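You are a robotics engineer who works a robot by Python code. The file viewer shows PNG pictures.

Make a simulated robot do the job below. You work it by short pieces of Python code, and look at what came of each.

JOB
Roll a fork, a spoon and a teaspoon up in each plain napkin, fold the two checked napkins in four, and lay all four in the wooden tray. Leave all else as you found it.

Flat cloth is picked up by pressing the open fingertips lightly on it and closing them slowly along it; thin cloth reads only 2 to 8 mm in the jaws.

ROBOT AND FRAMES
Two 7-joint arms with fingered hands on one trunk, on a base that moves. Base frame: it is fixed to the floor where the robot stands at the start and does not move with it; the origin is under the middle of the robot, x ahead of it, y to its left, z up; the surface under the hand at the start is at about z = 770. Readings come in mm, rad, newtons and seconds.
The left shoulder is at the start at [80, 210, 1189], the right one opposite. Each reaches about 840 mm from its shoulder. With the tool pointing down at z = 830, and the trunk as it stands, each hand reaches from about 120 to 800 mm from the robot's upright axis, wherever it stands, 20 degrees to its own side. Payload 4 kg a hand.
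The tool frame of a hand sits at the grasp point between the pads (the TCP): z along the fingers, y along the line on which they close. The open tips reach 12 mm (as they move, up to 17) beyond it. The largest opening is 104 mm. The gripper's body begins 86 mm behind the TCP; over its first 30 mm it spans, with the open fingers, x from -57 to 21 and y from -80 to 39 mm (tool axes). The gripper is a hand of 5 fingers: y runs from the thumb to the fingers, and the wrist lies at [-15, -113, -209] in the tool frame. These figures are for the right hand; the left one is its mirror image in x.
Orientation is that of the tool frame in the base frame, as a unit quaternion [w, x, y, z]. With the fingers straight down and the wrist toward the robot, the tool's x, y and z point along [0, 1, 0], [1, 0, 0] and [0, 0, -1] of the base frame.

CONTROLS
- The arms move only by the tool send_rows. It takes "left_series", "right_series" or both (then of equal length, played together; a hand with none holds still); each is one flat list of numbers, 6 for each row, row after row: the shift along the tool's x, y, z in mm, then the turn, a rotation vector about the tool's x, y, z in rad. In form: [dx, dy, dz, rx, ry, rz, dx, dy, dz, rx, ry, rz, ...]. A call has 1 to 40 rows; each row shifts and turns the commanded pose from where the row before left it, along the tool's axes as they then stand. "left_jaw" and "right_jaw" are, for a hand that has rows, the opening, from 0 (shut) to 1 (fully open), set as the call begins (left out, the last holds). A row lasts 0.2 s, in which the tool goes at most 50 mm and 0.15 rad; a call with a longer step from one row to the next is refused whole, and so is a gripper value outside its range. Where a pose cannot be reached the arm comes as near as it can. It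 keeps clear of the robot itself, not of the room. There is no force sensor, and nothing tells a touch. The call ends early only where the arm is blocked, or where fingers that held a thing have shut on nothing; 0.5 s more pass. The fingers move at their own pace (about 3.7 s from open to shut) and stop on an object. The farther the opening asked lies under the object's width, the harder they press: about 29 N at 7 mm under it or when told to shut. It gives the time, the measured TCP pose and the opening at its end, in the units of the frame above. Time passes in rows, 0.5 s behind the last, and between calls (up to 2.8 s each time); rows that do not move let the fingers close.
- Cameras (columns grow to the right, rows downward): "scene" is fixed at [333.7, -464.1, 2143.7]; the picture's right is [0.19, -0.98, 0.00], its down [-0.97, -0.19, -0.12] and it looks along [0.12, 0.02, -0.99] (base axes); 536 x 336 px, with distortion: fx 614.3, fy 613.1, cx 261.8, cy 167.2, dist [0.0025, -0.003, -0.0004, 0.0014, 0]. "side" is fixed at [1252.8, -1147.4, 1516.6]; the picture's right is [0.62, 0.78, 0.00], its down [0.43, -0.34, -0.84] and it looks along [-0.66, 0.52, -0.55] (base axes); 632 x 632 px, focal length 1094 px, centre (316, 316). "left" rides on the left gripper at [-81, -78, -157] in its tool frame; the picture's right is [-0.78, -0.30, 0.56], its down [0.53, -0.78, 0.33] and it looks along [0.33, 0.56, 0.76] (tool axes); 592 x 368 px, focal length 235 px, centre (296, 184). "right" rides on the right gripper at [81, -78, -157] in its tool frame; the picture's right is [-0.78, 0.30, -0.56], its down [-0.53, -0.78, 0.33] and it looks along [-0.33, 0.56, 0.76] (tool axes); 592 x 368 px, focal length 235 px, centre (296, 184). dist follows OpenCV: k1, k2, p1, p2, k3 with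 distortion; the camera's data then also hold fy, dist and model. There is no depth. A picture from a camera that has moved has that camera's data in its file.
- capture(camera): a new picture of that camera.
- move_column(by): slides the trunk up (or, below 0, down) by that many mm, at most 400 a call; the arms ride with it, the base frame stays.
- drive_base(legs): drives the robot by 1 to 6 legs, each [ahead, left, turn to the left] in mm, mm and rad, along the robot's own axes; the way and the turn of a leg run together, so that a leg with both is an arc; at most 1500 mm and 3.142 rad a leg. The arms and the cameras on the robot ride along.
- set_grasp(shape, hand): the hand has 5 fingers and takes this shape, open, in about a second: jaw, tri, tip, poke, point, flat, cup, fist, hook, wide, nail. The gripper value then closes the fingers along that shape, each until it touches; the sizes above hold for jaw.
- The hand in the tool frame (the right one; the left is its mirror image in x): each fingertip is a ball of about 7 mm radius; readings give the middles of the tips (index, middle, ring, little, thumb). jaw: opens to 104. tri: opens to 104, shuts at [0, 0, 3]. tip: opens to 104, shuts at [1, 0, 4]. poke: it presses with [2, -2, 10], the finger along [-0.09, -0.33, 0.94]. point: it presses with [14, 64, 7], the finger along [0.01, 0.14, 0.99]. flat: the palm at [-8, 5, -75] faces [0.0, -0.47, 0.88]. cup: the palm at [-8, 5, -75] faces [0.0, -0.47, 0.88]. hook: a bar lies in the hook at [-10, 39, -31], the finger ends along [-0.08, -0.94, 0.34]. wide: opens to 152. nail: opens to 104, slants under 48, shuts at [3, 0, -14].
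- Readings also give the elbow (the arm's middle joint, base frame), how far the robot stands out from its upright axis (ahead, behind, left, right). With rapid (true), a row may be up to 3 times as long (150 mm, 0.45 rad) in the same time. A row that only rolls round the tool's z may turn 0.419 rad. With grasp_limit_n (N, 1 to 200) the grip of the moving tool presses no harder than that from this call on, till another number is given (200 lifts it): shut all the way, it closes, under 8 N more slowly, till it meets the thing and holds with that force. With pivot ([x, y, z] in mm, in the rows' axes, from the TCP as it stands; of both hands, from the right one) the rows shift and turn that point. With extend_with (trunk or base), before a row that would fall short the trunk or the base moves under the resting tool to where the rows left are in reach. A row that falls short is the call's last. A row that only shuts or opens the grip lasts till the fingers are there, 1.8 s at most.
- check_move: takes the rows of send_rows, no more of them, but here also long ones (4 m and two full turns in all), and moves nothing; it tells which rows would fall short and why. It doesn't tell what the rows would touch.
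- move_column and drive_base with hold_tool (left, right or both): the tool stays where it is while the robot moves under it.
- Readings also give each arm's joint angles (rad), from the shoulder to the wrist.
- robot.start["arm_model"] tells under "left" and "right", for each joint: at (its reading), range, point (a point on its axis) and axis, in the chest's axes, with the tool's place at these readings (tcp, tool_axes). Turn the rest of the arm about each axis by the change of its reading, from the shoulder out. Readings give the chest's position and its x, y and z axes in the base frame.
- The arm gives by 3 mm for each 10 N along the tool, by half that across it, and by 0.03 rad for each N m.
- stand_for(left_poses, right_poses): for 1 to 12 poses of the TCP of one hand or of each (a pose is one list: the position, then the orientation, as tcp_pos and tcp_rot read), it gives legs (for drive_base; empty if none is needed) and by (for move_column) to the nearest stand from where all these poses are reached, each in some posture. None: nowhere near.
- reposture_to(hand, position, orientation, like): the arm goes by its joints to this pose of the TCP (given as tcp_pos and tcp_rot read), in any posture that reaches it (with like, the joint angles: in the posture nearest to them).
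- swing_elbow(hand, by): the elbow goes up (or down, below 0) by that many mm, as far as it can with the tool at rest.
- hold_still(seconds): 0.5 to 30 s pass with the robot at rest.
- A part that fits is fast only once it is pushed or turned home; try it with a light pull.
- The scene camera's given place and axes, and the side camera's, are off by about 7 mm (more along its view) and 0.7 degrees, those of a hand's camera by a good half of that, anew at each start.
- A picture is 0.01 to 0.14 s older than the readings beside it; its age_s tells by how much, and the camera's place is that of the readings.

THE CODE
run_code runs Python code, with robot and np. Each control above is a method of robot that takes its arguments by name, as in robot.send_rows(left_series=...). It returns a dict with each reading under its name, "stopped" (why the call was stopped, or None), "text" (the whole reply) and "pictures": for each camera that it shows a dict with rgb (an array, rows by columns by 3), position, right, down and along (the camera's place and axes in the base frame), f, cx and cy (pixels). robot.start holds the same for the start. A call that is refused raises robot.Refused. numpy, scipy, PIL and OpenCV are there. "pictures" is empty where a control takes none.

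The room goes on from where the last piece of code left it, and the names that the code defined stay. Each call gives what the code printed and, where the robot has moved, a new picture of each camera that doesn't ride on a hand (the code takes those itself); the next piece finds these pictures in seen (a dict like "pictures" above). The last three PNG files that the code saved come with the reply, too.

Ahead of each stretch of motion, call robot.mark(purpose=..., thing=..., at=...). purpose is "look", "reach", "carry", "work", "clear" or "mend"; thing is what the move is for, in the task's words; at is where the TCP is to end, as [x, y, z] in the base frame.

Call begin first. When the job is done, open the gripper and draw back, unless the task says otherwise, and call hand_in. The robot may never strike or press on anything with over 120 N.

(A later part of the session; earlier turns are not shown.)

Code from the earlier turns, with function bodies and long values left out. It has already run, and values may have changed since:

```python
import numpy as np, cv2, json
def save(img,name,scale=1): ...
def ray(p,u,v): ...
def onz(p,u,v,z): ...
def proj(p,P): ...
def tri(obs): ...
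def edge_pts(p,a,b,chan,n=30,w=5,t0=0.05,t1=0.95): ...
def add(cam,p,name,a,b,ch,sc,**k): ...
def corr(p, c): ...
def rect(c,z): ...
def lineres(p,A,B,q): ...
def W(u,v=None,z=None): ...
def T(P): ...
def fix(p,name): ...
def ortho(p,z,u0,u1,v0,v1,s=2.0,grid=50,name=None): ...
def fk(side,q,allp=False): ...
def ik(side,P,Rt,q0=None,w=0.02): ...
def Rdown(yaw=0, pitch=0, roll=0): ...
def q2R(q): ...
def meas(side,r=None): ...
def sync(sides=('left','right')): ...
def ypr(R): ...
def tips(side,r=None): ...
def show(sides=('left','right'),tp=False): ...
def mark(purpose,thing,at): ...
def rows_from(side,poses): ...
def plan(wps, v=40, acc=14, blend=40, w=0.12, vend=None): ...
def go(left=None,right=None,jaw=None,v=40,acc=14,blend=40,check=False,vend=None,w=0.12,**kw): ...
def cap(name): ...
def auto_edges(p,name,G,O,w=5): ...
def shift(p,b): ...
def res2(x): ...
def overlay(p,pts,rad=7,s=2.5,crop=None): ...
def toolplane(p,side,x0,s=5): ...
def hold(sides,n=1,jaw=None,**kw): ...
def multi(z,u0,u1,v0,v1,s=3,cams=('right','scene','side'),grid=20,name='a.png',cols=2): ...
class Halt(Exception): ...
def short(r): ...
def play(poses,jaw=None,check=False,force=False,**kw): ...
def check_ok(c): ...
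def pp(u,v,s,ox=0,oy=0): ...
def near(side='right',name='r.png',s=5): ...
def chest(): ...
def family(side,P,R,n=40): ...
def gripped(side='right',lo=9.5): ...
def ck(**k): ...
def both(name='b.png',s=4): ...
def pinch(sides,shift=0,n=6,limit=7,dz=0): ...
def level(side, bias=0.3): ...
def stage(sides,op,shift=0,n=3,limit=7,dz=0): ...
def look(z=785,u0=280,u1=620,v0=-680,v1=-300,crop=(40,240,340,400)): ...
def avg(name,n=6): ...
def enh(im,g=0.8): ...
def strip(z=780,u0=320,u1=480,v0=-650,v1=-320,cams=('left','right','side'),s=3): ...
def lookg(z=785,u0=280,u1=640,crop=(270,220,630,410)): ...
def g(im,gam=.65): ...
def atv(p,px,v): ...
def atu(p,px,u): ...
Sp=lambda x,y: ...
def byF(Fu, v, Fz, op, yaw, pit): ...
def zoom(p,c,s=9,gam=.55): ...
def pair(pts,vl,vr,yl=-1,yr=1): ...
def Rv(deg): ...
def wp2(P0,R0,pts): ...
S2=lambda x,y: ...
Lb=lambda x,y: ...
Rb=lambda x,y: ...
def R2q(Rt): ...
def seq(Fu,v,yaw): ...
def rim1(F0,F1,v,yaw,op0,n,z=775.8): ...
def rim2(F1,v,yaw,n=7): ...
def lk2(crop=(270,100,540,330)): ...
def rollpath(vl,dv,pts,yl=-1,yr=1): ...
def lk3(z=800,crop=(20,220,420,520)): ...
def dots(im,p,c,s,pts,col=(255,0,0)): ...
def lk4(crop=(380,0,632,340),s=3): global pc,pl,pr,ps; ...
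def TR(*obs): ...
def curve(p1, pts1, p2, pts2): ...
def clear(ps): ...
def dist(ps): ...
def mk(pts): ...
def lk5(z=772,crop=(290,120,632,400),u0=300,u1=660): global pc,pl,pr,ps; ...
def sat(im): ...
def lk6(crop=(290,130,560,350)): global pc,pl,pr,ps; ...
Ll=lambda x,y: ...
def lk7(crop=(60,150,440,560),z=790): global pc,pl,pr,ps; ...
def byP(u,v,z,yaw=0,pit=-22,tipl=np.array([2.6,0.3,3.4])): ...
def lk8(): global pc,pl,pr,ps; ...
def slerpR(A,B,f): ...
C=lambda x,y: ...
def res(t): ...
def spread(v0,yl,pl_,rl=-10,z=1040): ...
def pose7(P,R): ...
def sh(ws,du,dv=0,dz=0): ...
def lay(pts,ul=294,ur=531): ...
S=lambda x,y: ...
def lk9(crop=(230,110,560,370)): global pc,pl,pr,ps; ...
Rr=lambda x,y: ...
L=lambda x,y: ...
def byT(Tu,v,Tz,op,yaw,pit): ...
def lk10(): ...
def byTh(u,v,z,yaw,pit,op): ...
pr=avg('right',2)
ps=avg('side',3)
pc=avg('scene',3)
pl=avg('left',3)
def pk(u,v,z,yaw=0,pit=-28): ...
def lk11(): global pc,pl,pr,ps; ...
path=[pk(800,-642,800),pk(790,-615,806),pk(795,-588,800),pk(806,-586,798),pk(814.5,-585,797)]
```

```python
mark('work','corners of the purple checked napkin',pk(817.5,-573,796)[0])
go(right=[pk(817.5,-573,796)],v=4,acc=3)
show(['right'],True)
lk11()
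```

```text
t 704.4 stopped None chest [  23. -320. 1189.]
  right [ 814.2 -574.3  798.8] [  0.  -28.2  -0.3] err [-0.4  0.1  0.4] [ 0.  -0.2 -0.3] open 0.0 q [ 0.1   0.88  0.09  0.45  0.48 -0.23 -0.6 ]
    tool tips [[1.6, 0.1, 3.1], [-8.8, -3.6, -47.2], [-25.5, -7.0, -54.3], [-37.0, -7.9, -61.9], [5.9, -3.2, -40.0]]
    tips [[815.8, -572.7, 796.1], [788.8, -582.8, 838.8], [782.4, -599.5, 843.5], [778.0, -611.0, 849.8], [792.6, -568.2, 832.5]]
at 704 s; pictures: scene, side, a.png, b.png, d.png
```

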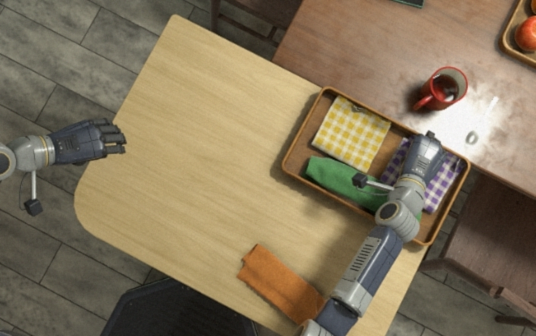

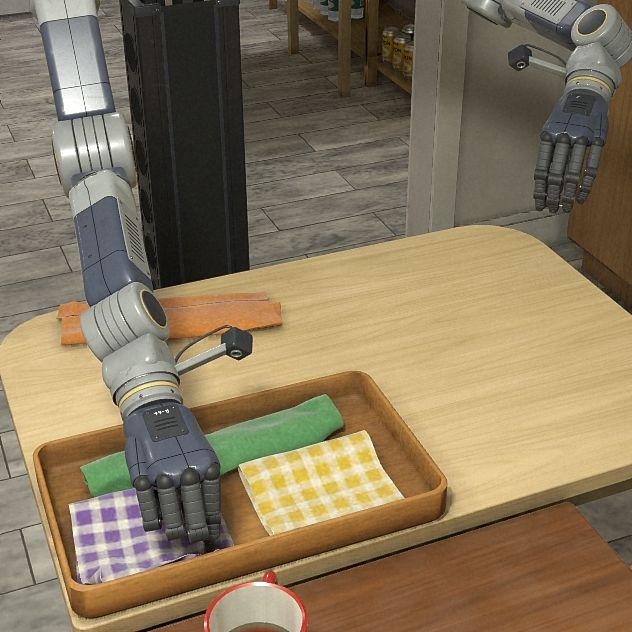

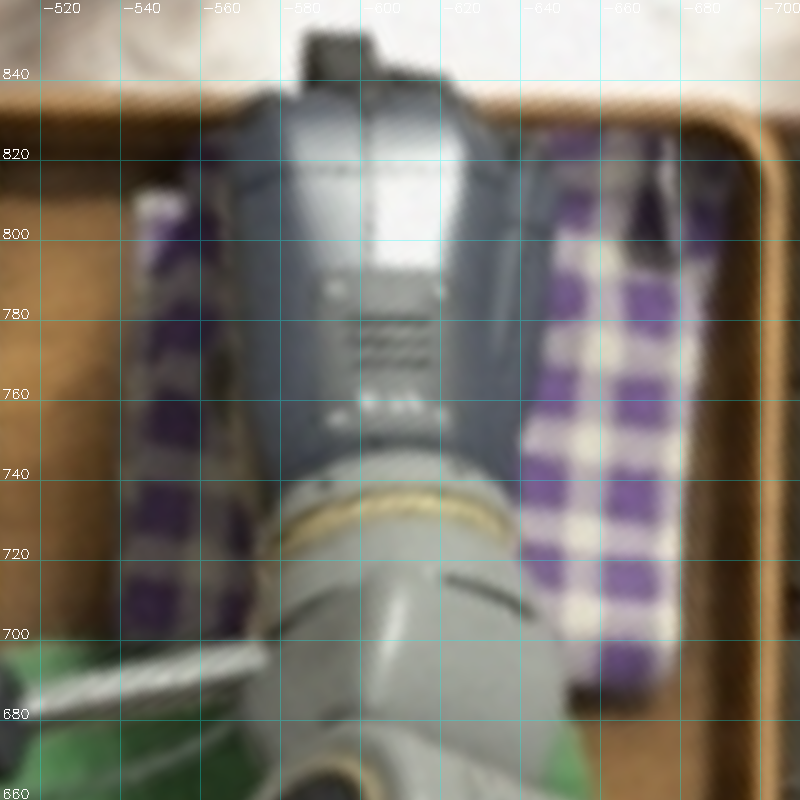

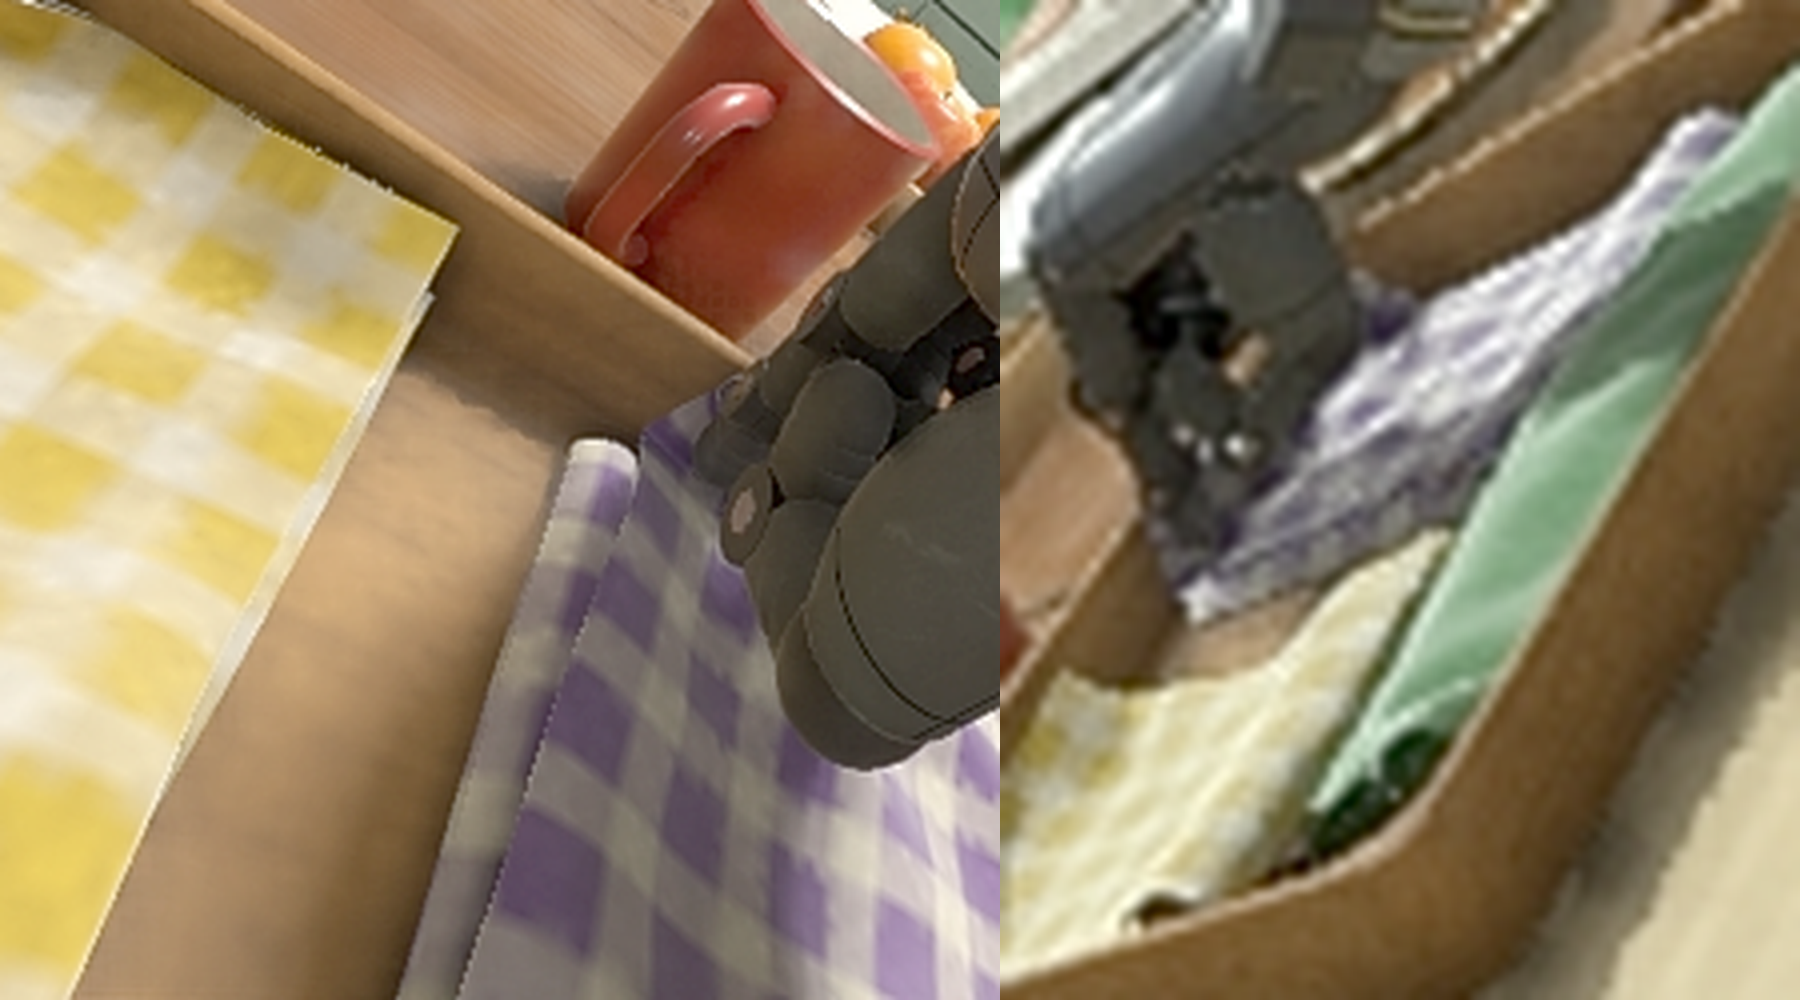

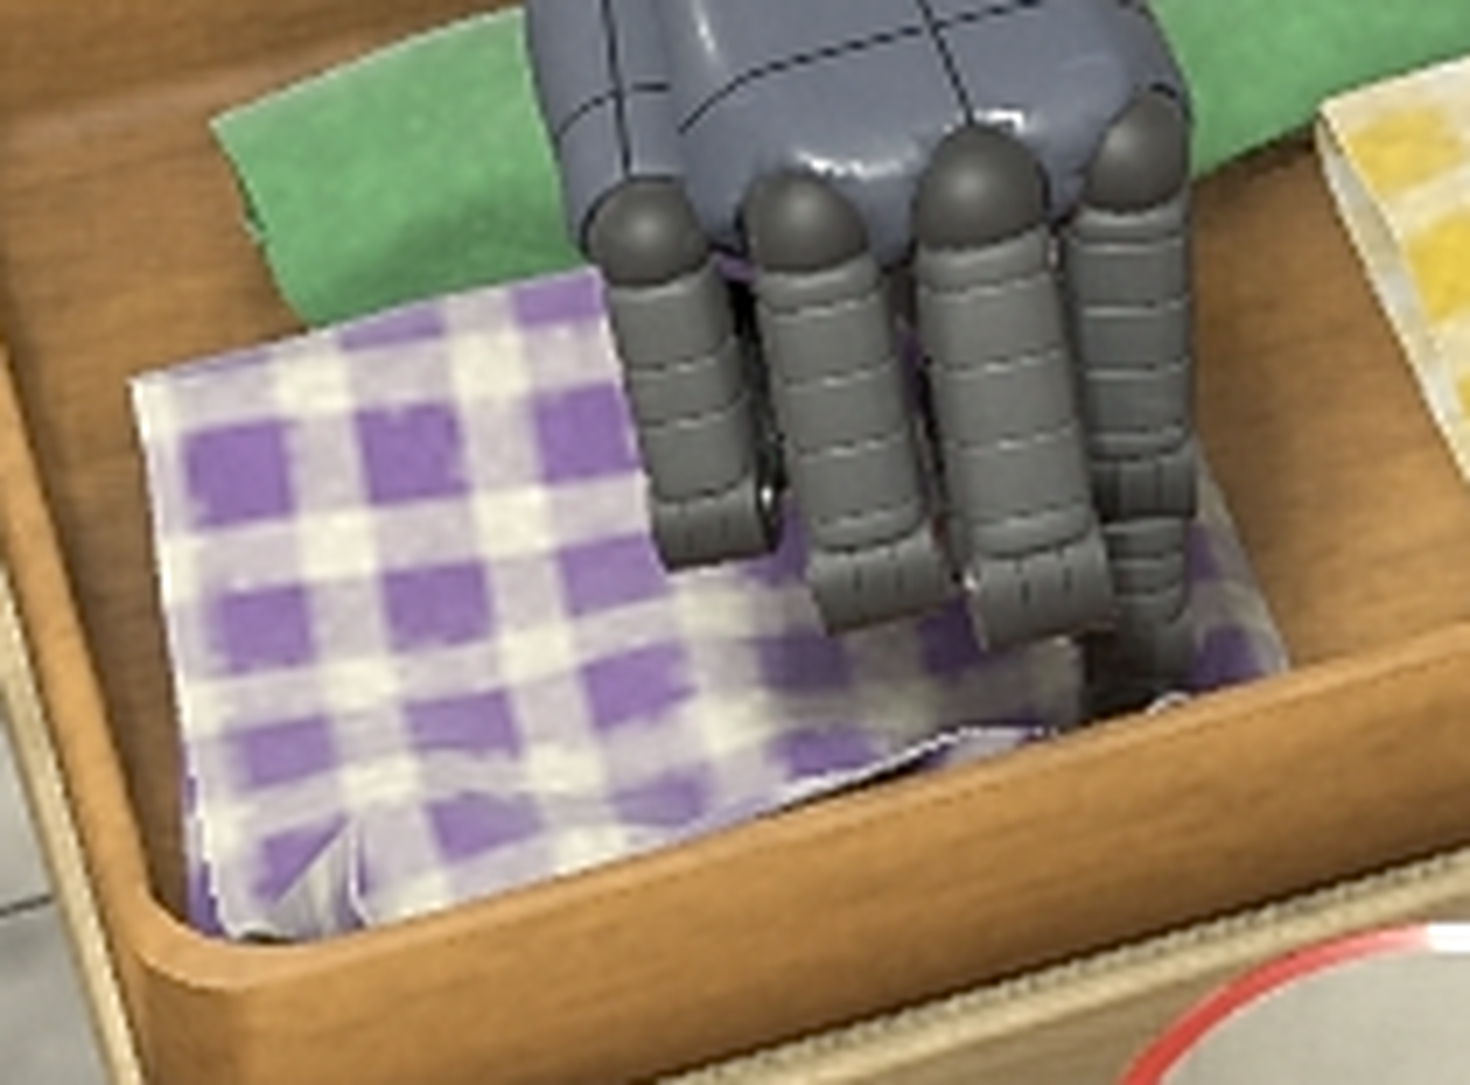

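```python
mark('work','corners of the purple checked napkin',pk(817.3,-562,792)[0])
go(right=[pk(817.3,-562,792)],v=4,acc=3)
show(['right'],True)
mark('clear','purple checked napkin',pk(740,-590,835)[0])
go(right=[pk(808,-562,797),pk(780,-572,822),pk(740,-590,835)],v=16,acc=4,blend=10)
show(['right'],True)
lk11()
```

```text
t 705.7 stopped None chest [  23. -320. 1189.]
  right [ 814.2 -563.1  794.7] [  0.  -28.2  -0.2] err [-0.2  0.3  0.3] [ 0.  -0.2 -0.2] open 0.0 q [ 0.07  0.88  0.12  0.44  0.43 -0.21 -0.56]
    tool tips [[2.2, 0.5, 2.6], [-8.8, -3.6, -47.2], [-25.5, -7.0, -54.3], [-37.0, -7.9, -61.9], [5.9, -3.2, -40.0]]
    tips [[815.9, -560.9, 792.6], [788.7, -571.8, 834.6], [782.4, -588.4, 839.3], [778.0, -599.9, 845.6], [792.5, -557.1, 828.4]]
t 708.5 stopped None chest [  23. -320. 1189.]
  right [ 737.  -591.8  836.9] [  0.  -28.2  -0.3] err [-0.1 -0.4 -0.5] [ 0.  -0.2 -0.3] open 0.0 q [ 0.07  0.57  0.19  1.09  0.3  -0.56 -0.45]
    tool tips [[2.2, 0.5, 2.6], [-8.8, -3.6, -47.2], [-25.5, -7.0, -54.3], [-37.0, -7.9, -61.9], [5.9, -3.2, -40.0]]
    tips [[738.7, -589.7, 834.8], [711.5, -600.4, 876.9], [705.1, -617.1, 881.6], [700.7, -628.5, 887.9], [715.3, -585.7, 870.6]]
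at 709 s; pictures: scene, side, a.png, b.png, d.png
```

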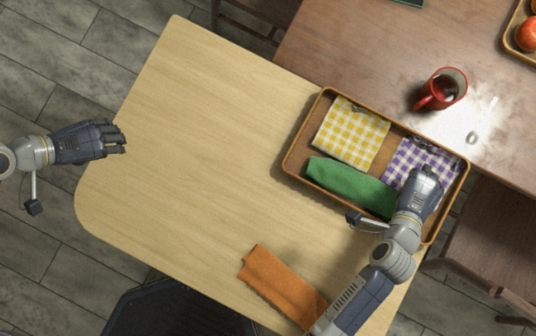

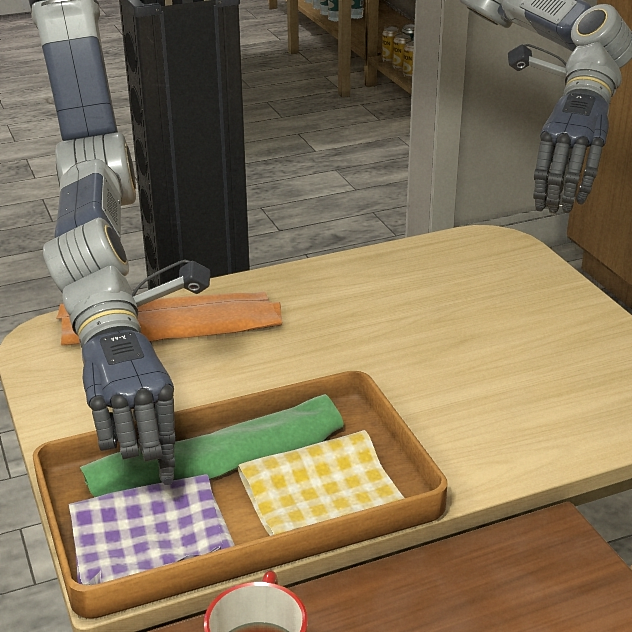

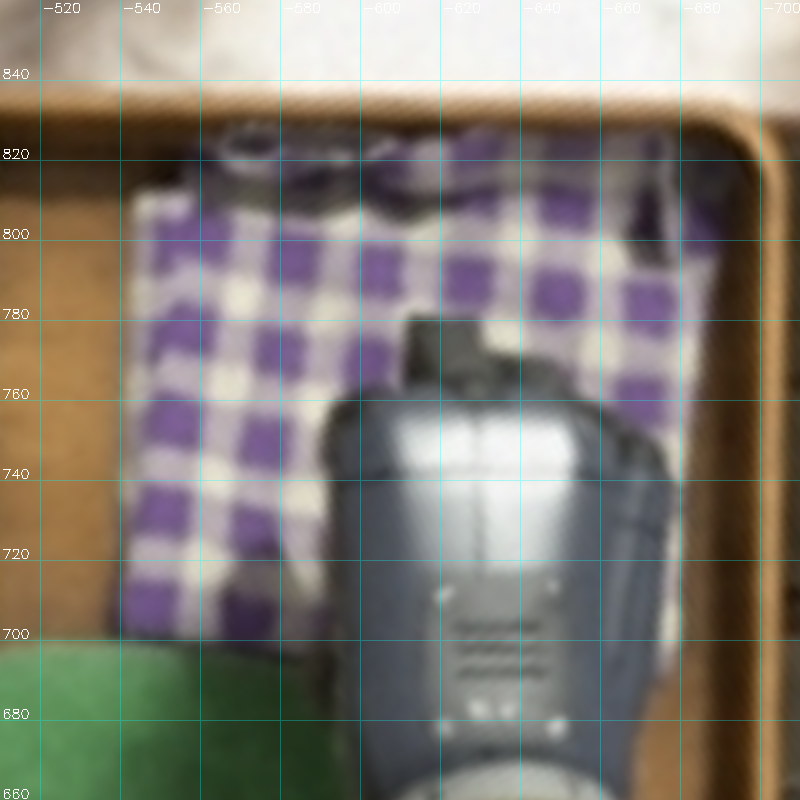

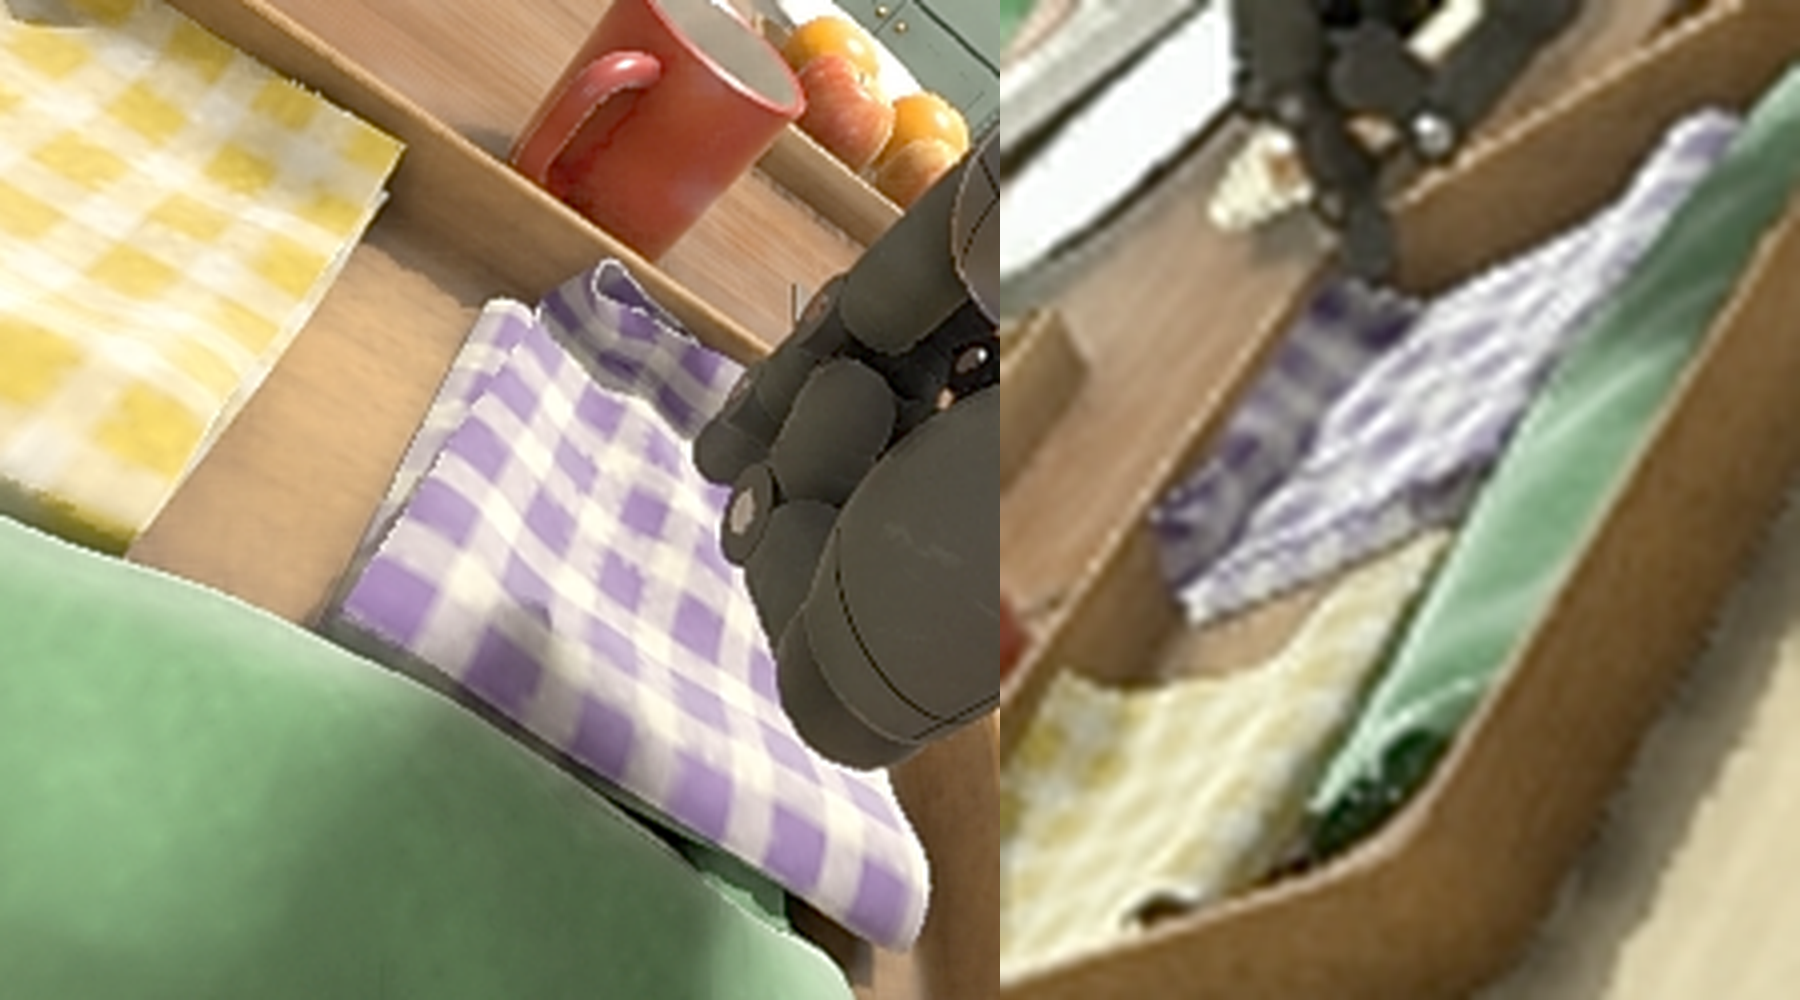

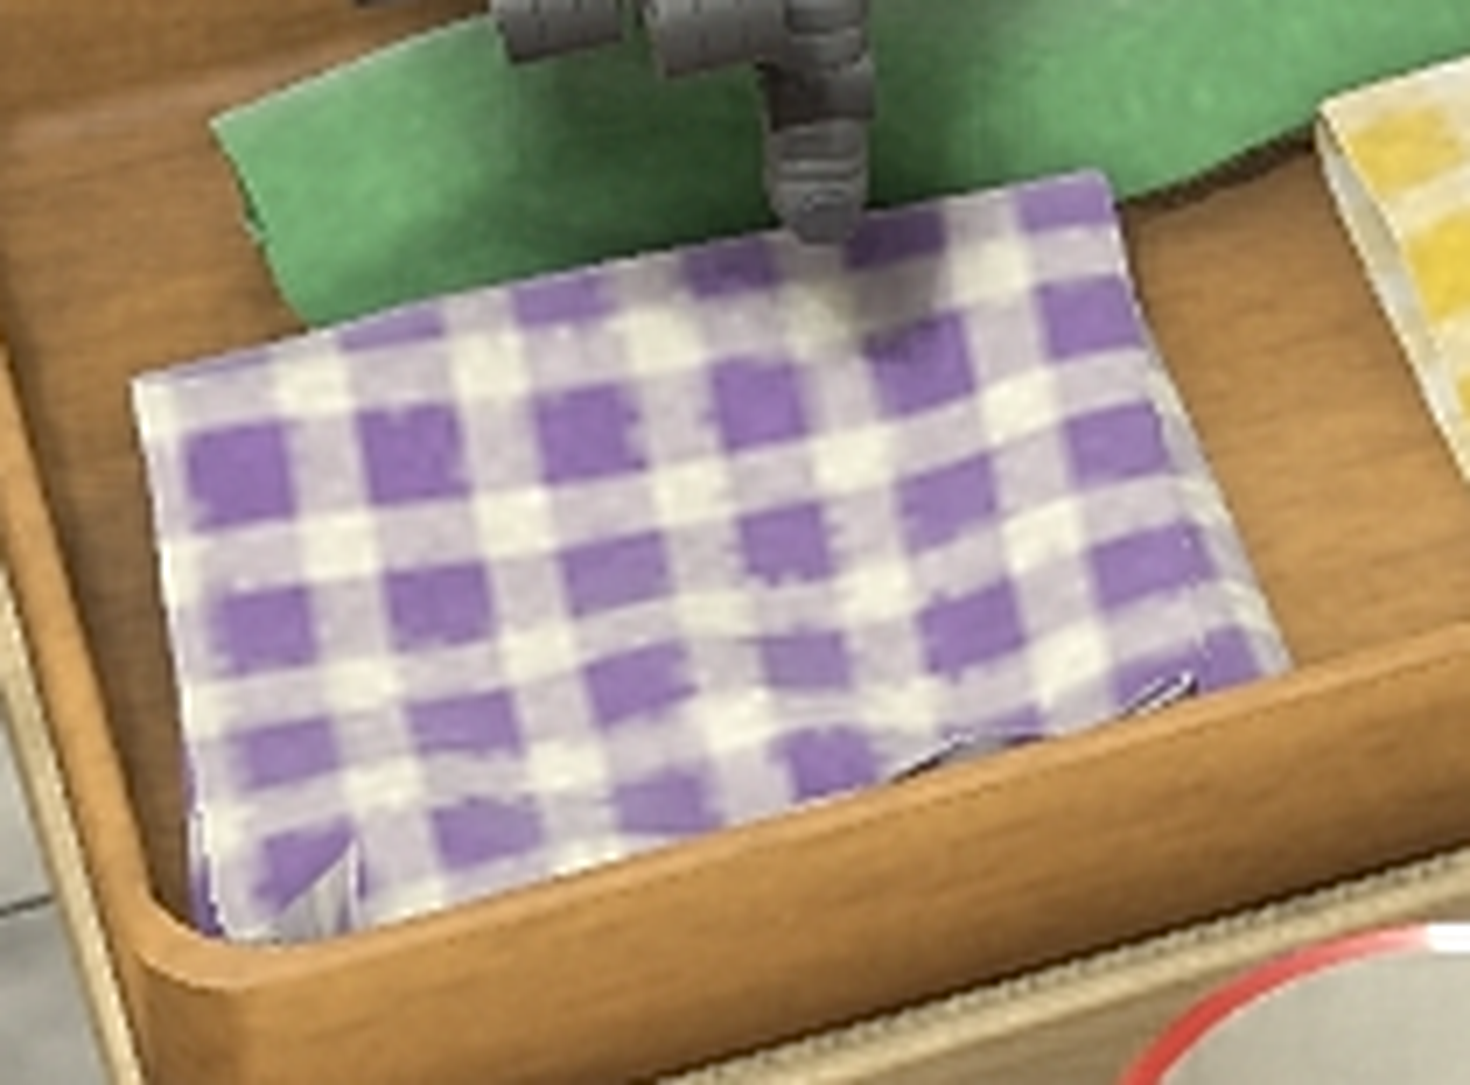

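```python
TL=np.array([2.2,0.5,2.6])
mark('work','purple checked napkin',pk(817,-583,788.5)[0])
go(right=[pk(785,-584,812),pk(803,-583,802),pk(817.2,-583,801.5)],v=14,acc=4,blend=8,vend=2)
show(['right'],True)
go(right=[pk(817.0,-582,788.5)],v=4,acc=3)
show(['right'],True)
lk11()
```

```text
t 711.7 stopped None chest [  23. -320. 1189.]
  right [ 815.6 -585.6  803.8] [  0.  -28.1  -0.2] err [ 0.  -0.4  0.2] [ 0.  -0.1 -0.2] open 0.0 q [ 0.12  0.89  0.09  0.45  0.52 -0.25 -0.65]
    tool tips [[3.3, -0.8, 3.2], [-8.8, -3.6, -47.2], [-25.5, -7.0, -54.3], [-37.0, -7.9, -61.9], [5.9, -3.2, -40.0]]
    tips [[816.4, -582.3, 800.6], [790.2, -594.2, 843.8], [783.8, -610.9, 848.5], [779.4, -622.3, 854.8], [793.9, -579.5, 837.6]]
t 713.0 stopped None chest [  23. -320. 1189.]
  right [ 815.6 -584.2  790.5] [  0.1 -28.1  -0.3] err [ 0.2  0.  -0.1] [ 0.1 -0.1 -0.3] open 0.0 q [ 0.13  0.91  0.05  0.38  0.67 -0.19 -0.77]
    tool tips [[1.6, 0.0, 2.2], [-8.8, -3.6, -47.2], [-25.5, -7.0, -54.3], [-37.0, -7.9, -61.9], [5.9, -3.2, -40.0]]
    tips [[816.6, -582.6, 788.6], [790.1, -592.8, 830.5], [783.8, -609.5, 835.2], [779.4, -620.9, 841.5], [793.9, -578.1, 824.2]]
at 713 s; pictures: scene, side, a.png, b.png, d.png
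```

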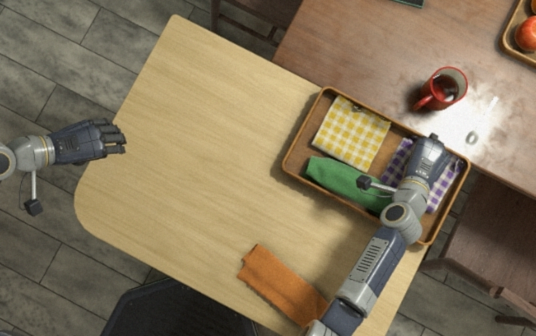

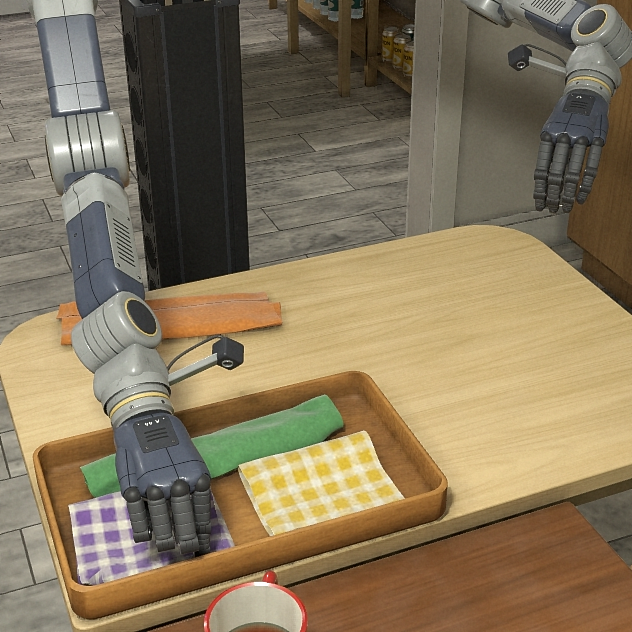

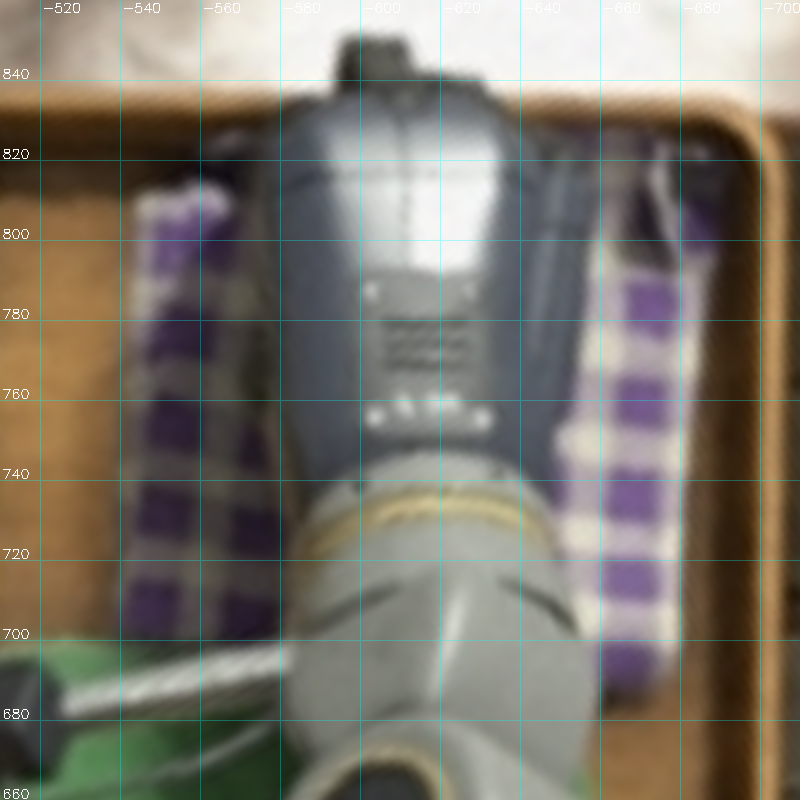

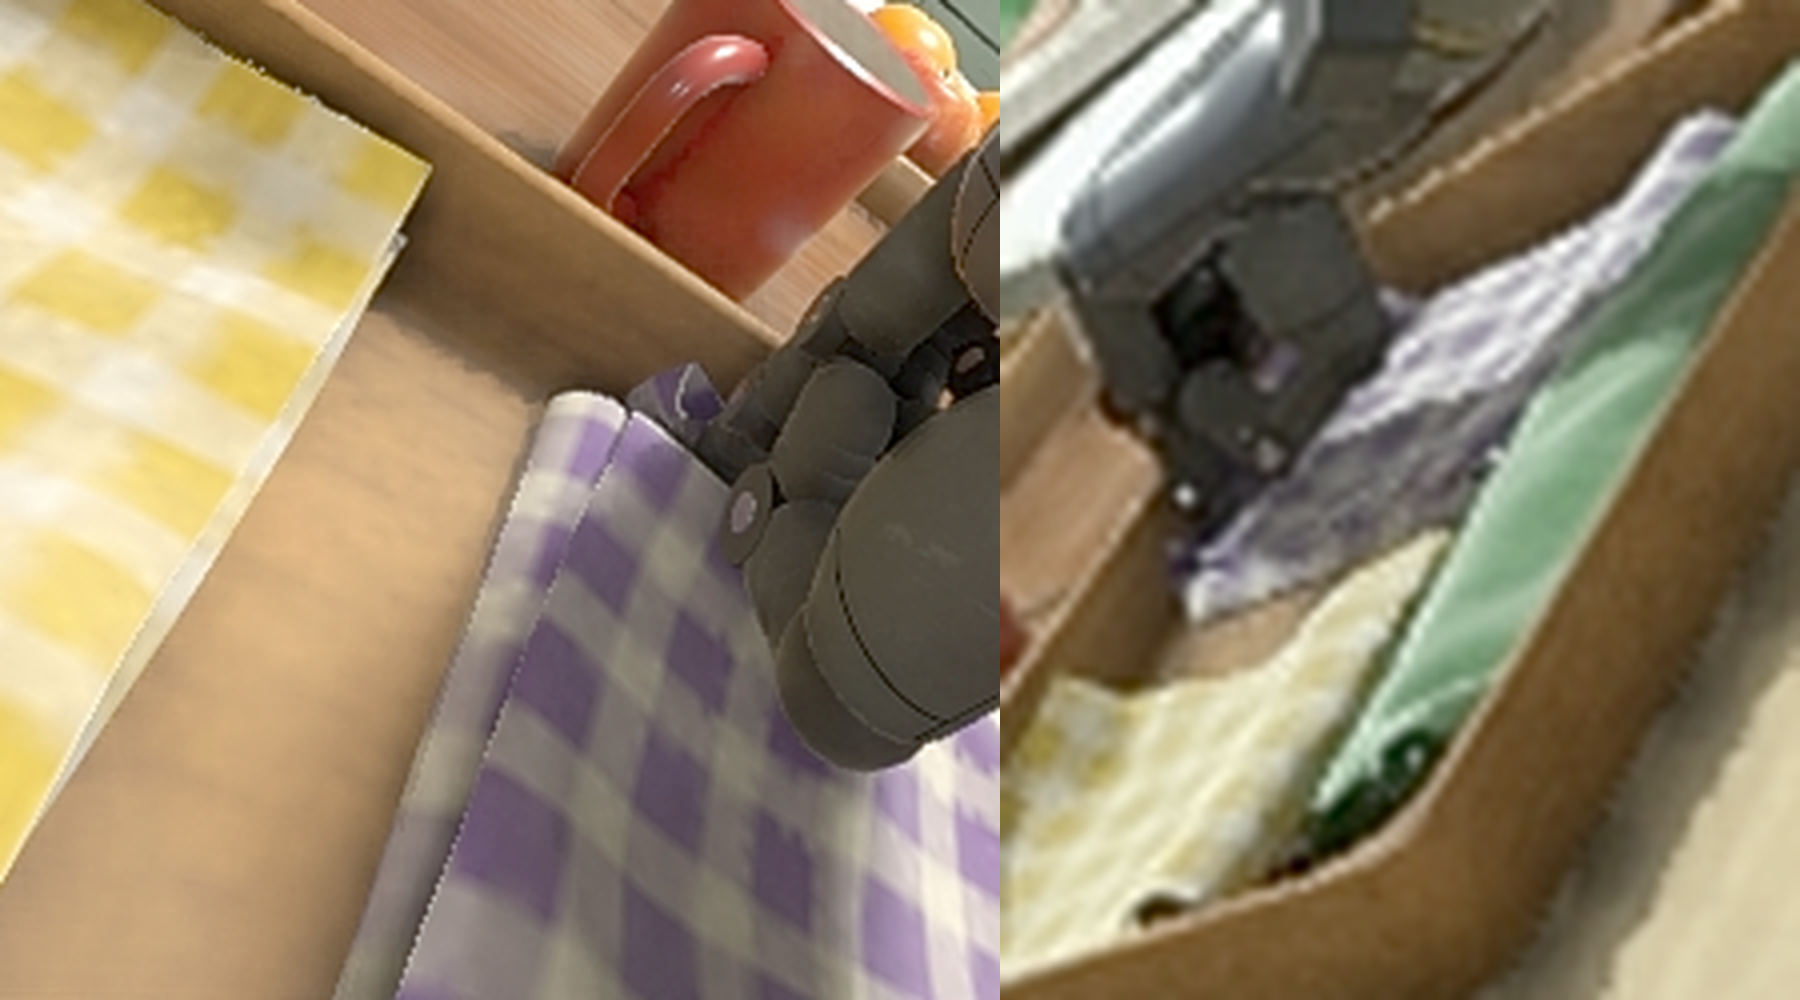

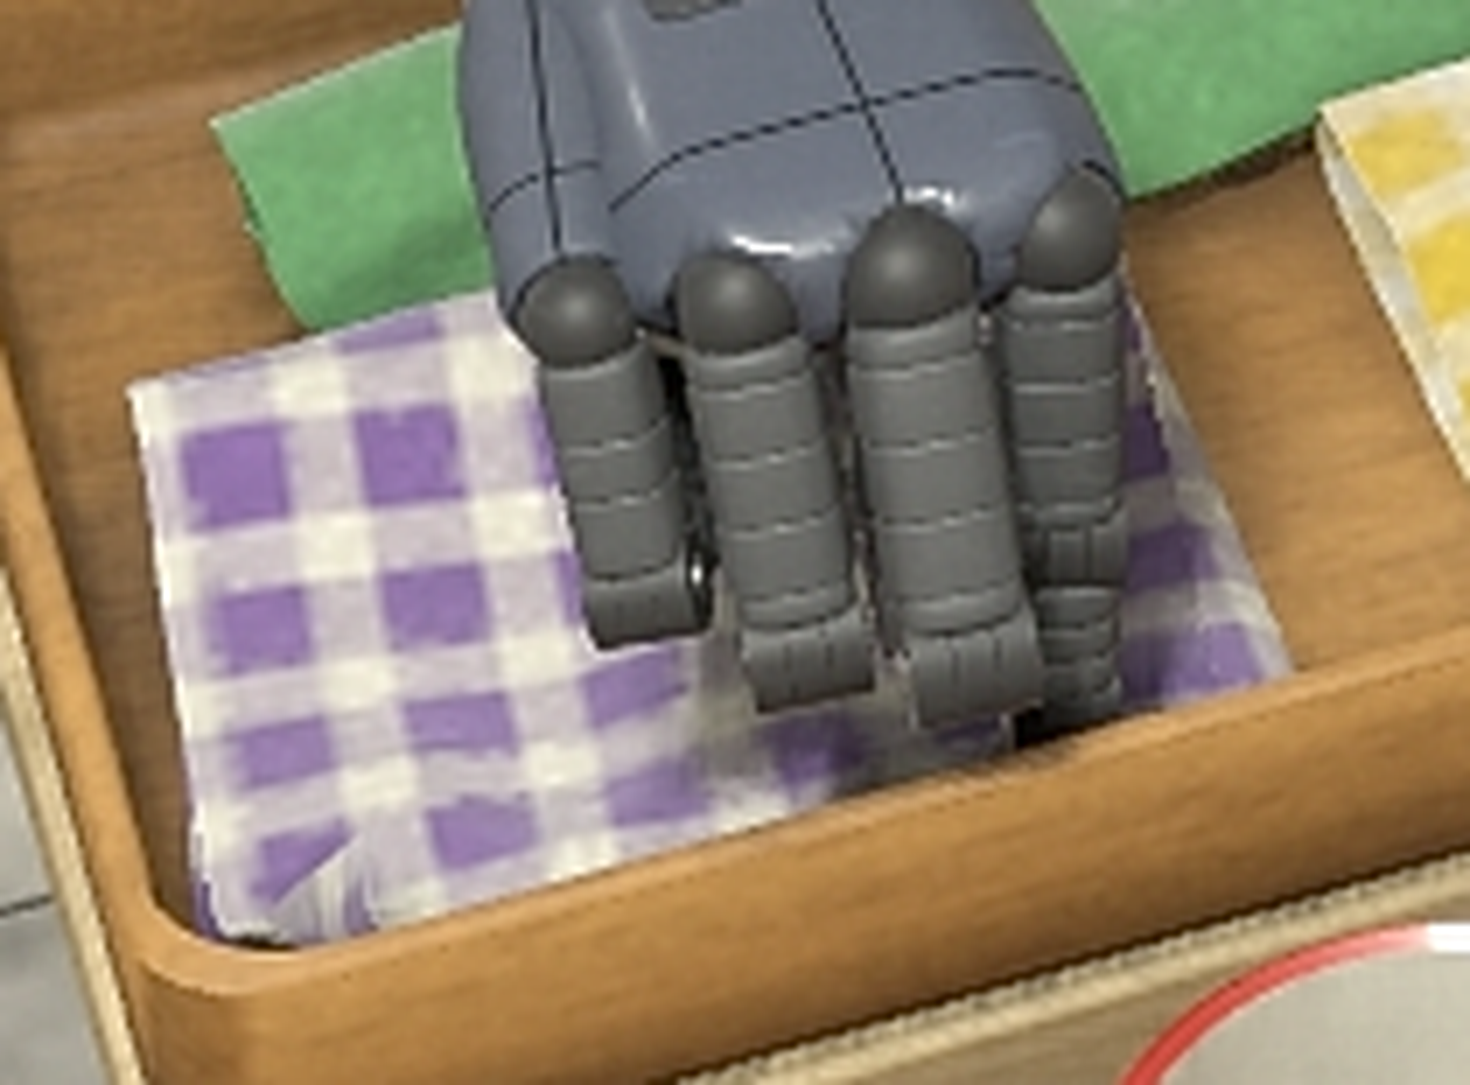

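```python
TL=np.array([1.6,0.0,2.2])
mark('reach','corners of the purple checked napkin',pk(778,-640,812)[0])
go(right=[pk(813,-583,790),pk(810,-584,812),pk(778,-640,812)],v=14,acc=3,blend=5)
show(['right'],True)
lk11()
```

```text
t 715.6 stopped None chest [  23. -320. 1189.]
  right [ 777.1 -642.   814.2] [  0.1 -28.1  -0.3] err [ 0.1 -0.4  0.3] [ 0.1 -0.1 -0.3] open 0.0 q [ 0.24  0.75  0.08  0.72  0.6  -0.43 -0.73]
    tool tips [[1.6, 0.0, 2.2], [-8.8, -3.6, -47.2], [-25.5, -7.0, -54.3], [-37.0, -7.9, -61.9], [5.9, -3.2, -40.0]]
    tips [[778.1, -640.5, 812.3], [751.7, -650.6, 854.2], [745.3, -667.3, 858.9], [740.9, -678.8, 865.2], [755.4, -636.0, 847.9]]
at 716 s; pictures: scene, side, a.png, b.png, d.png
```

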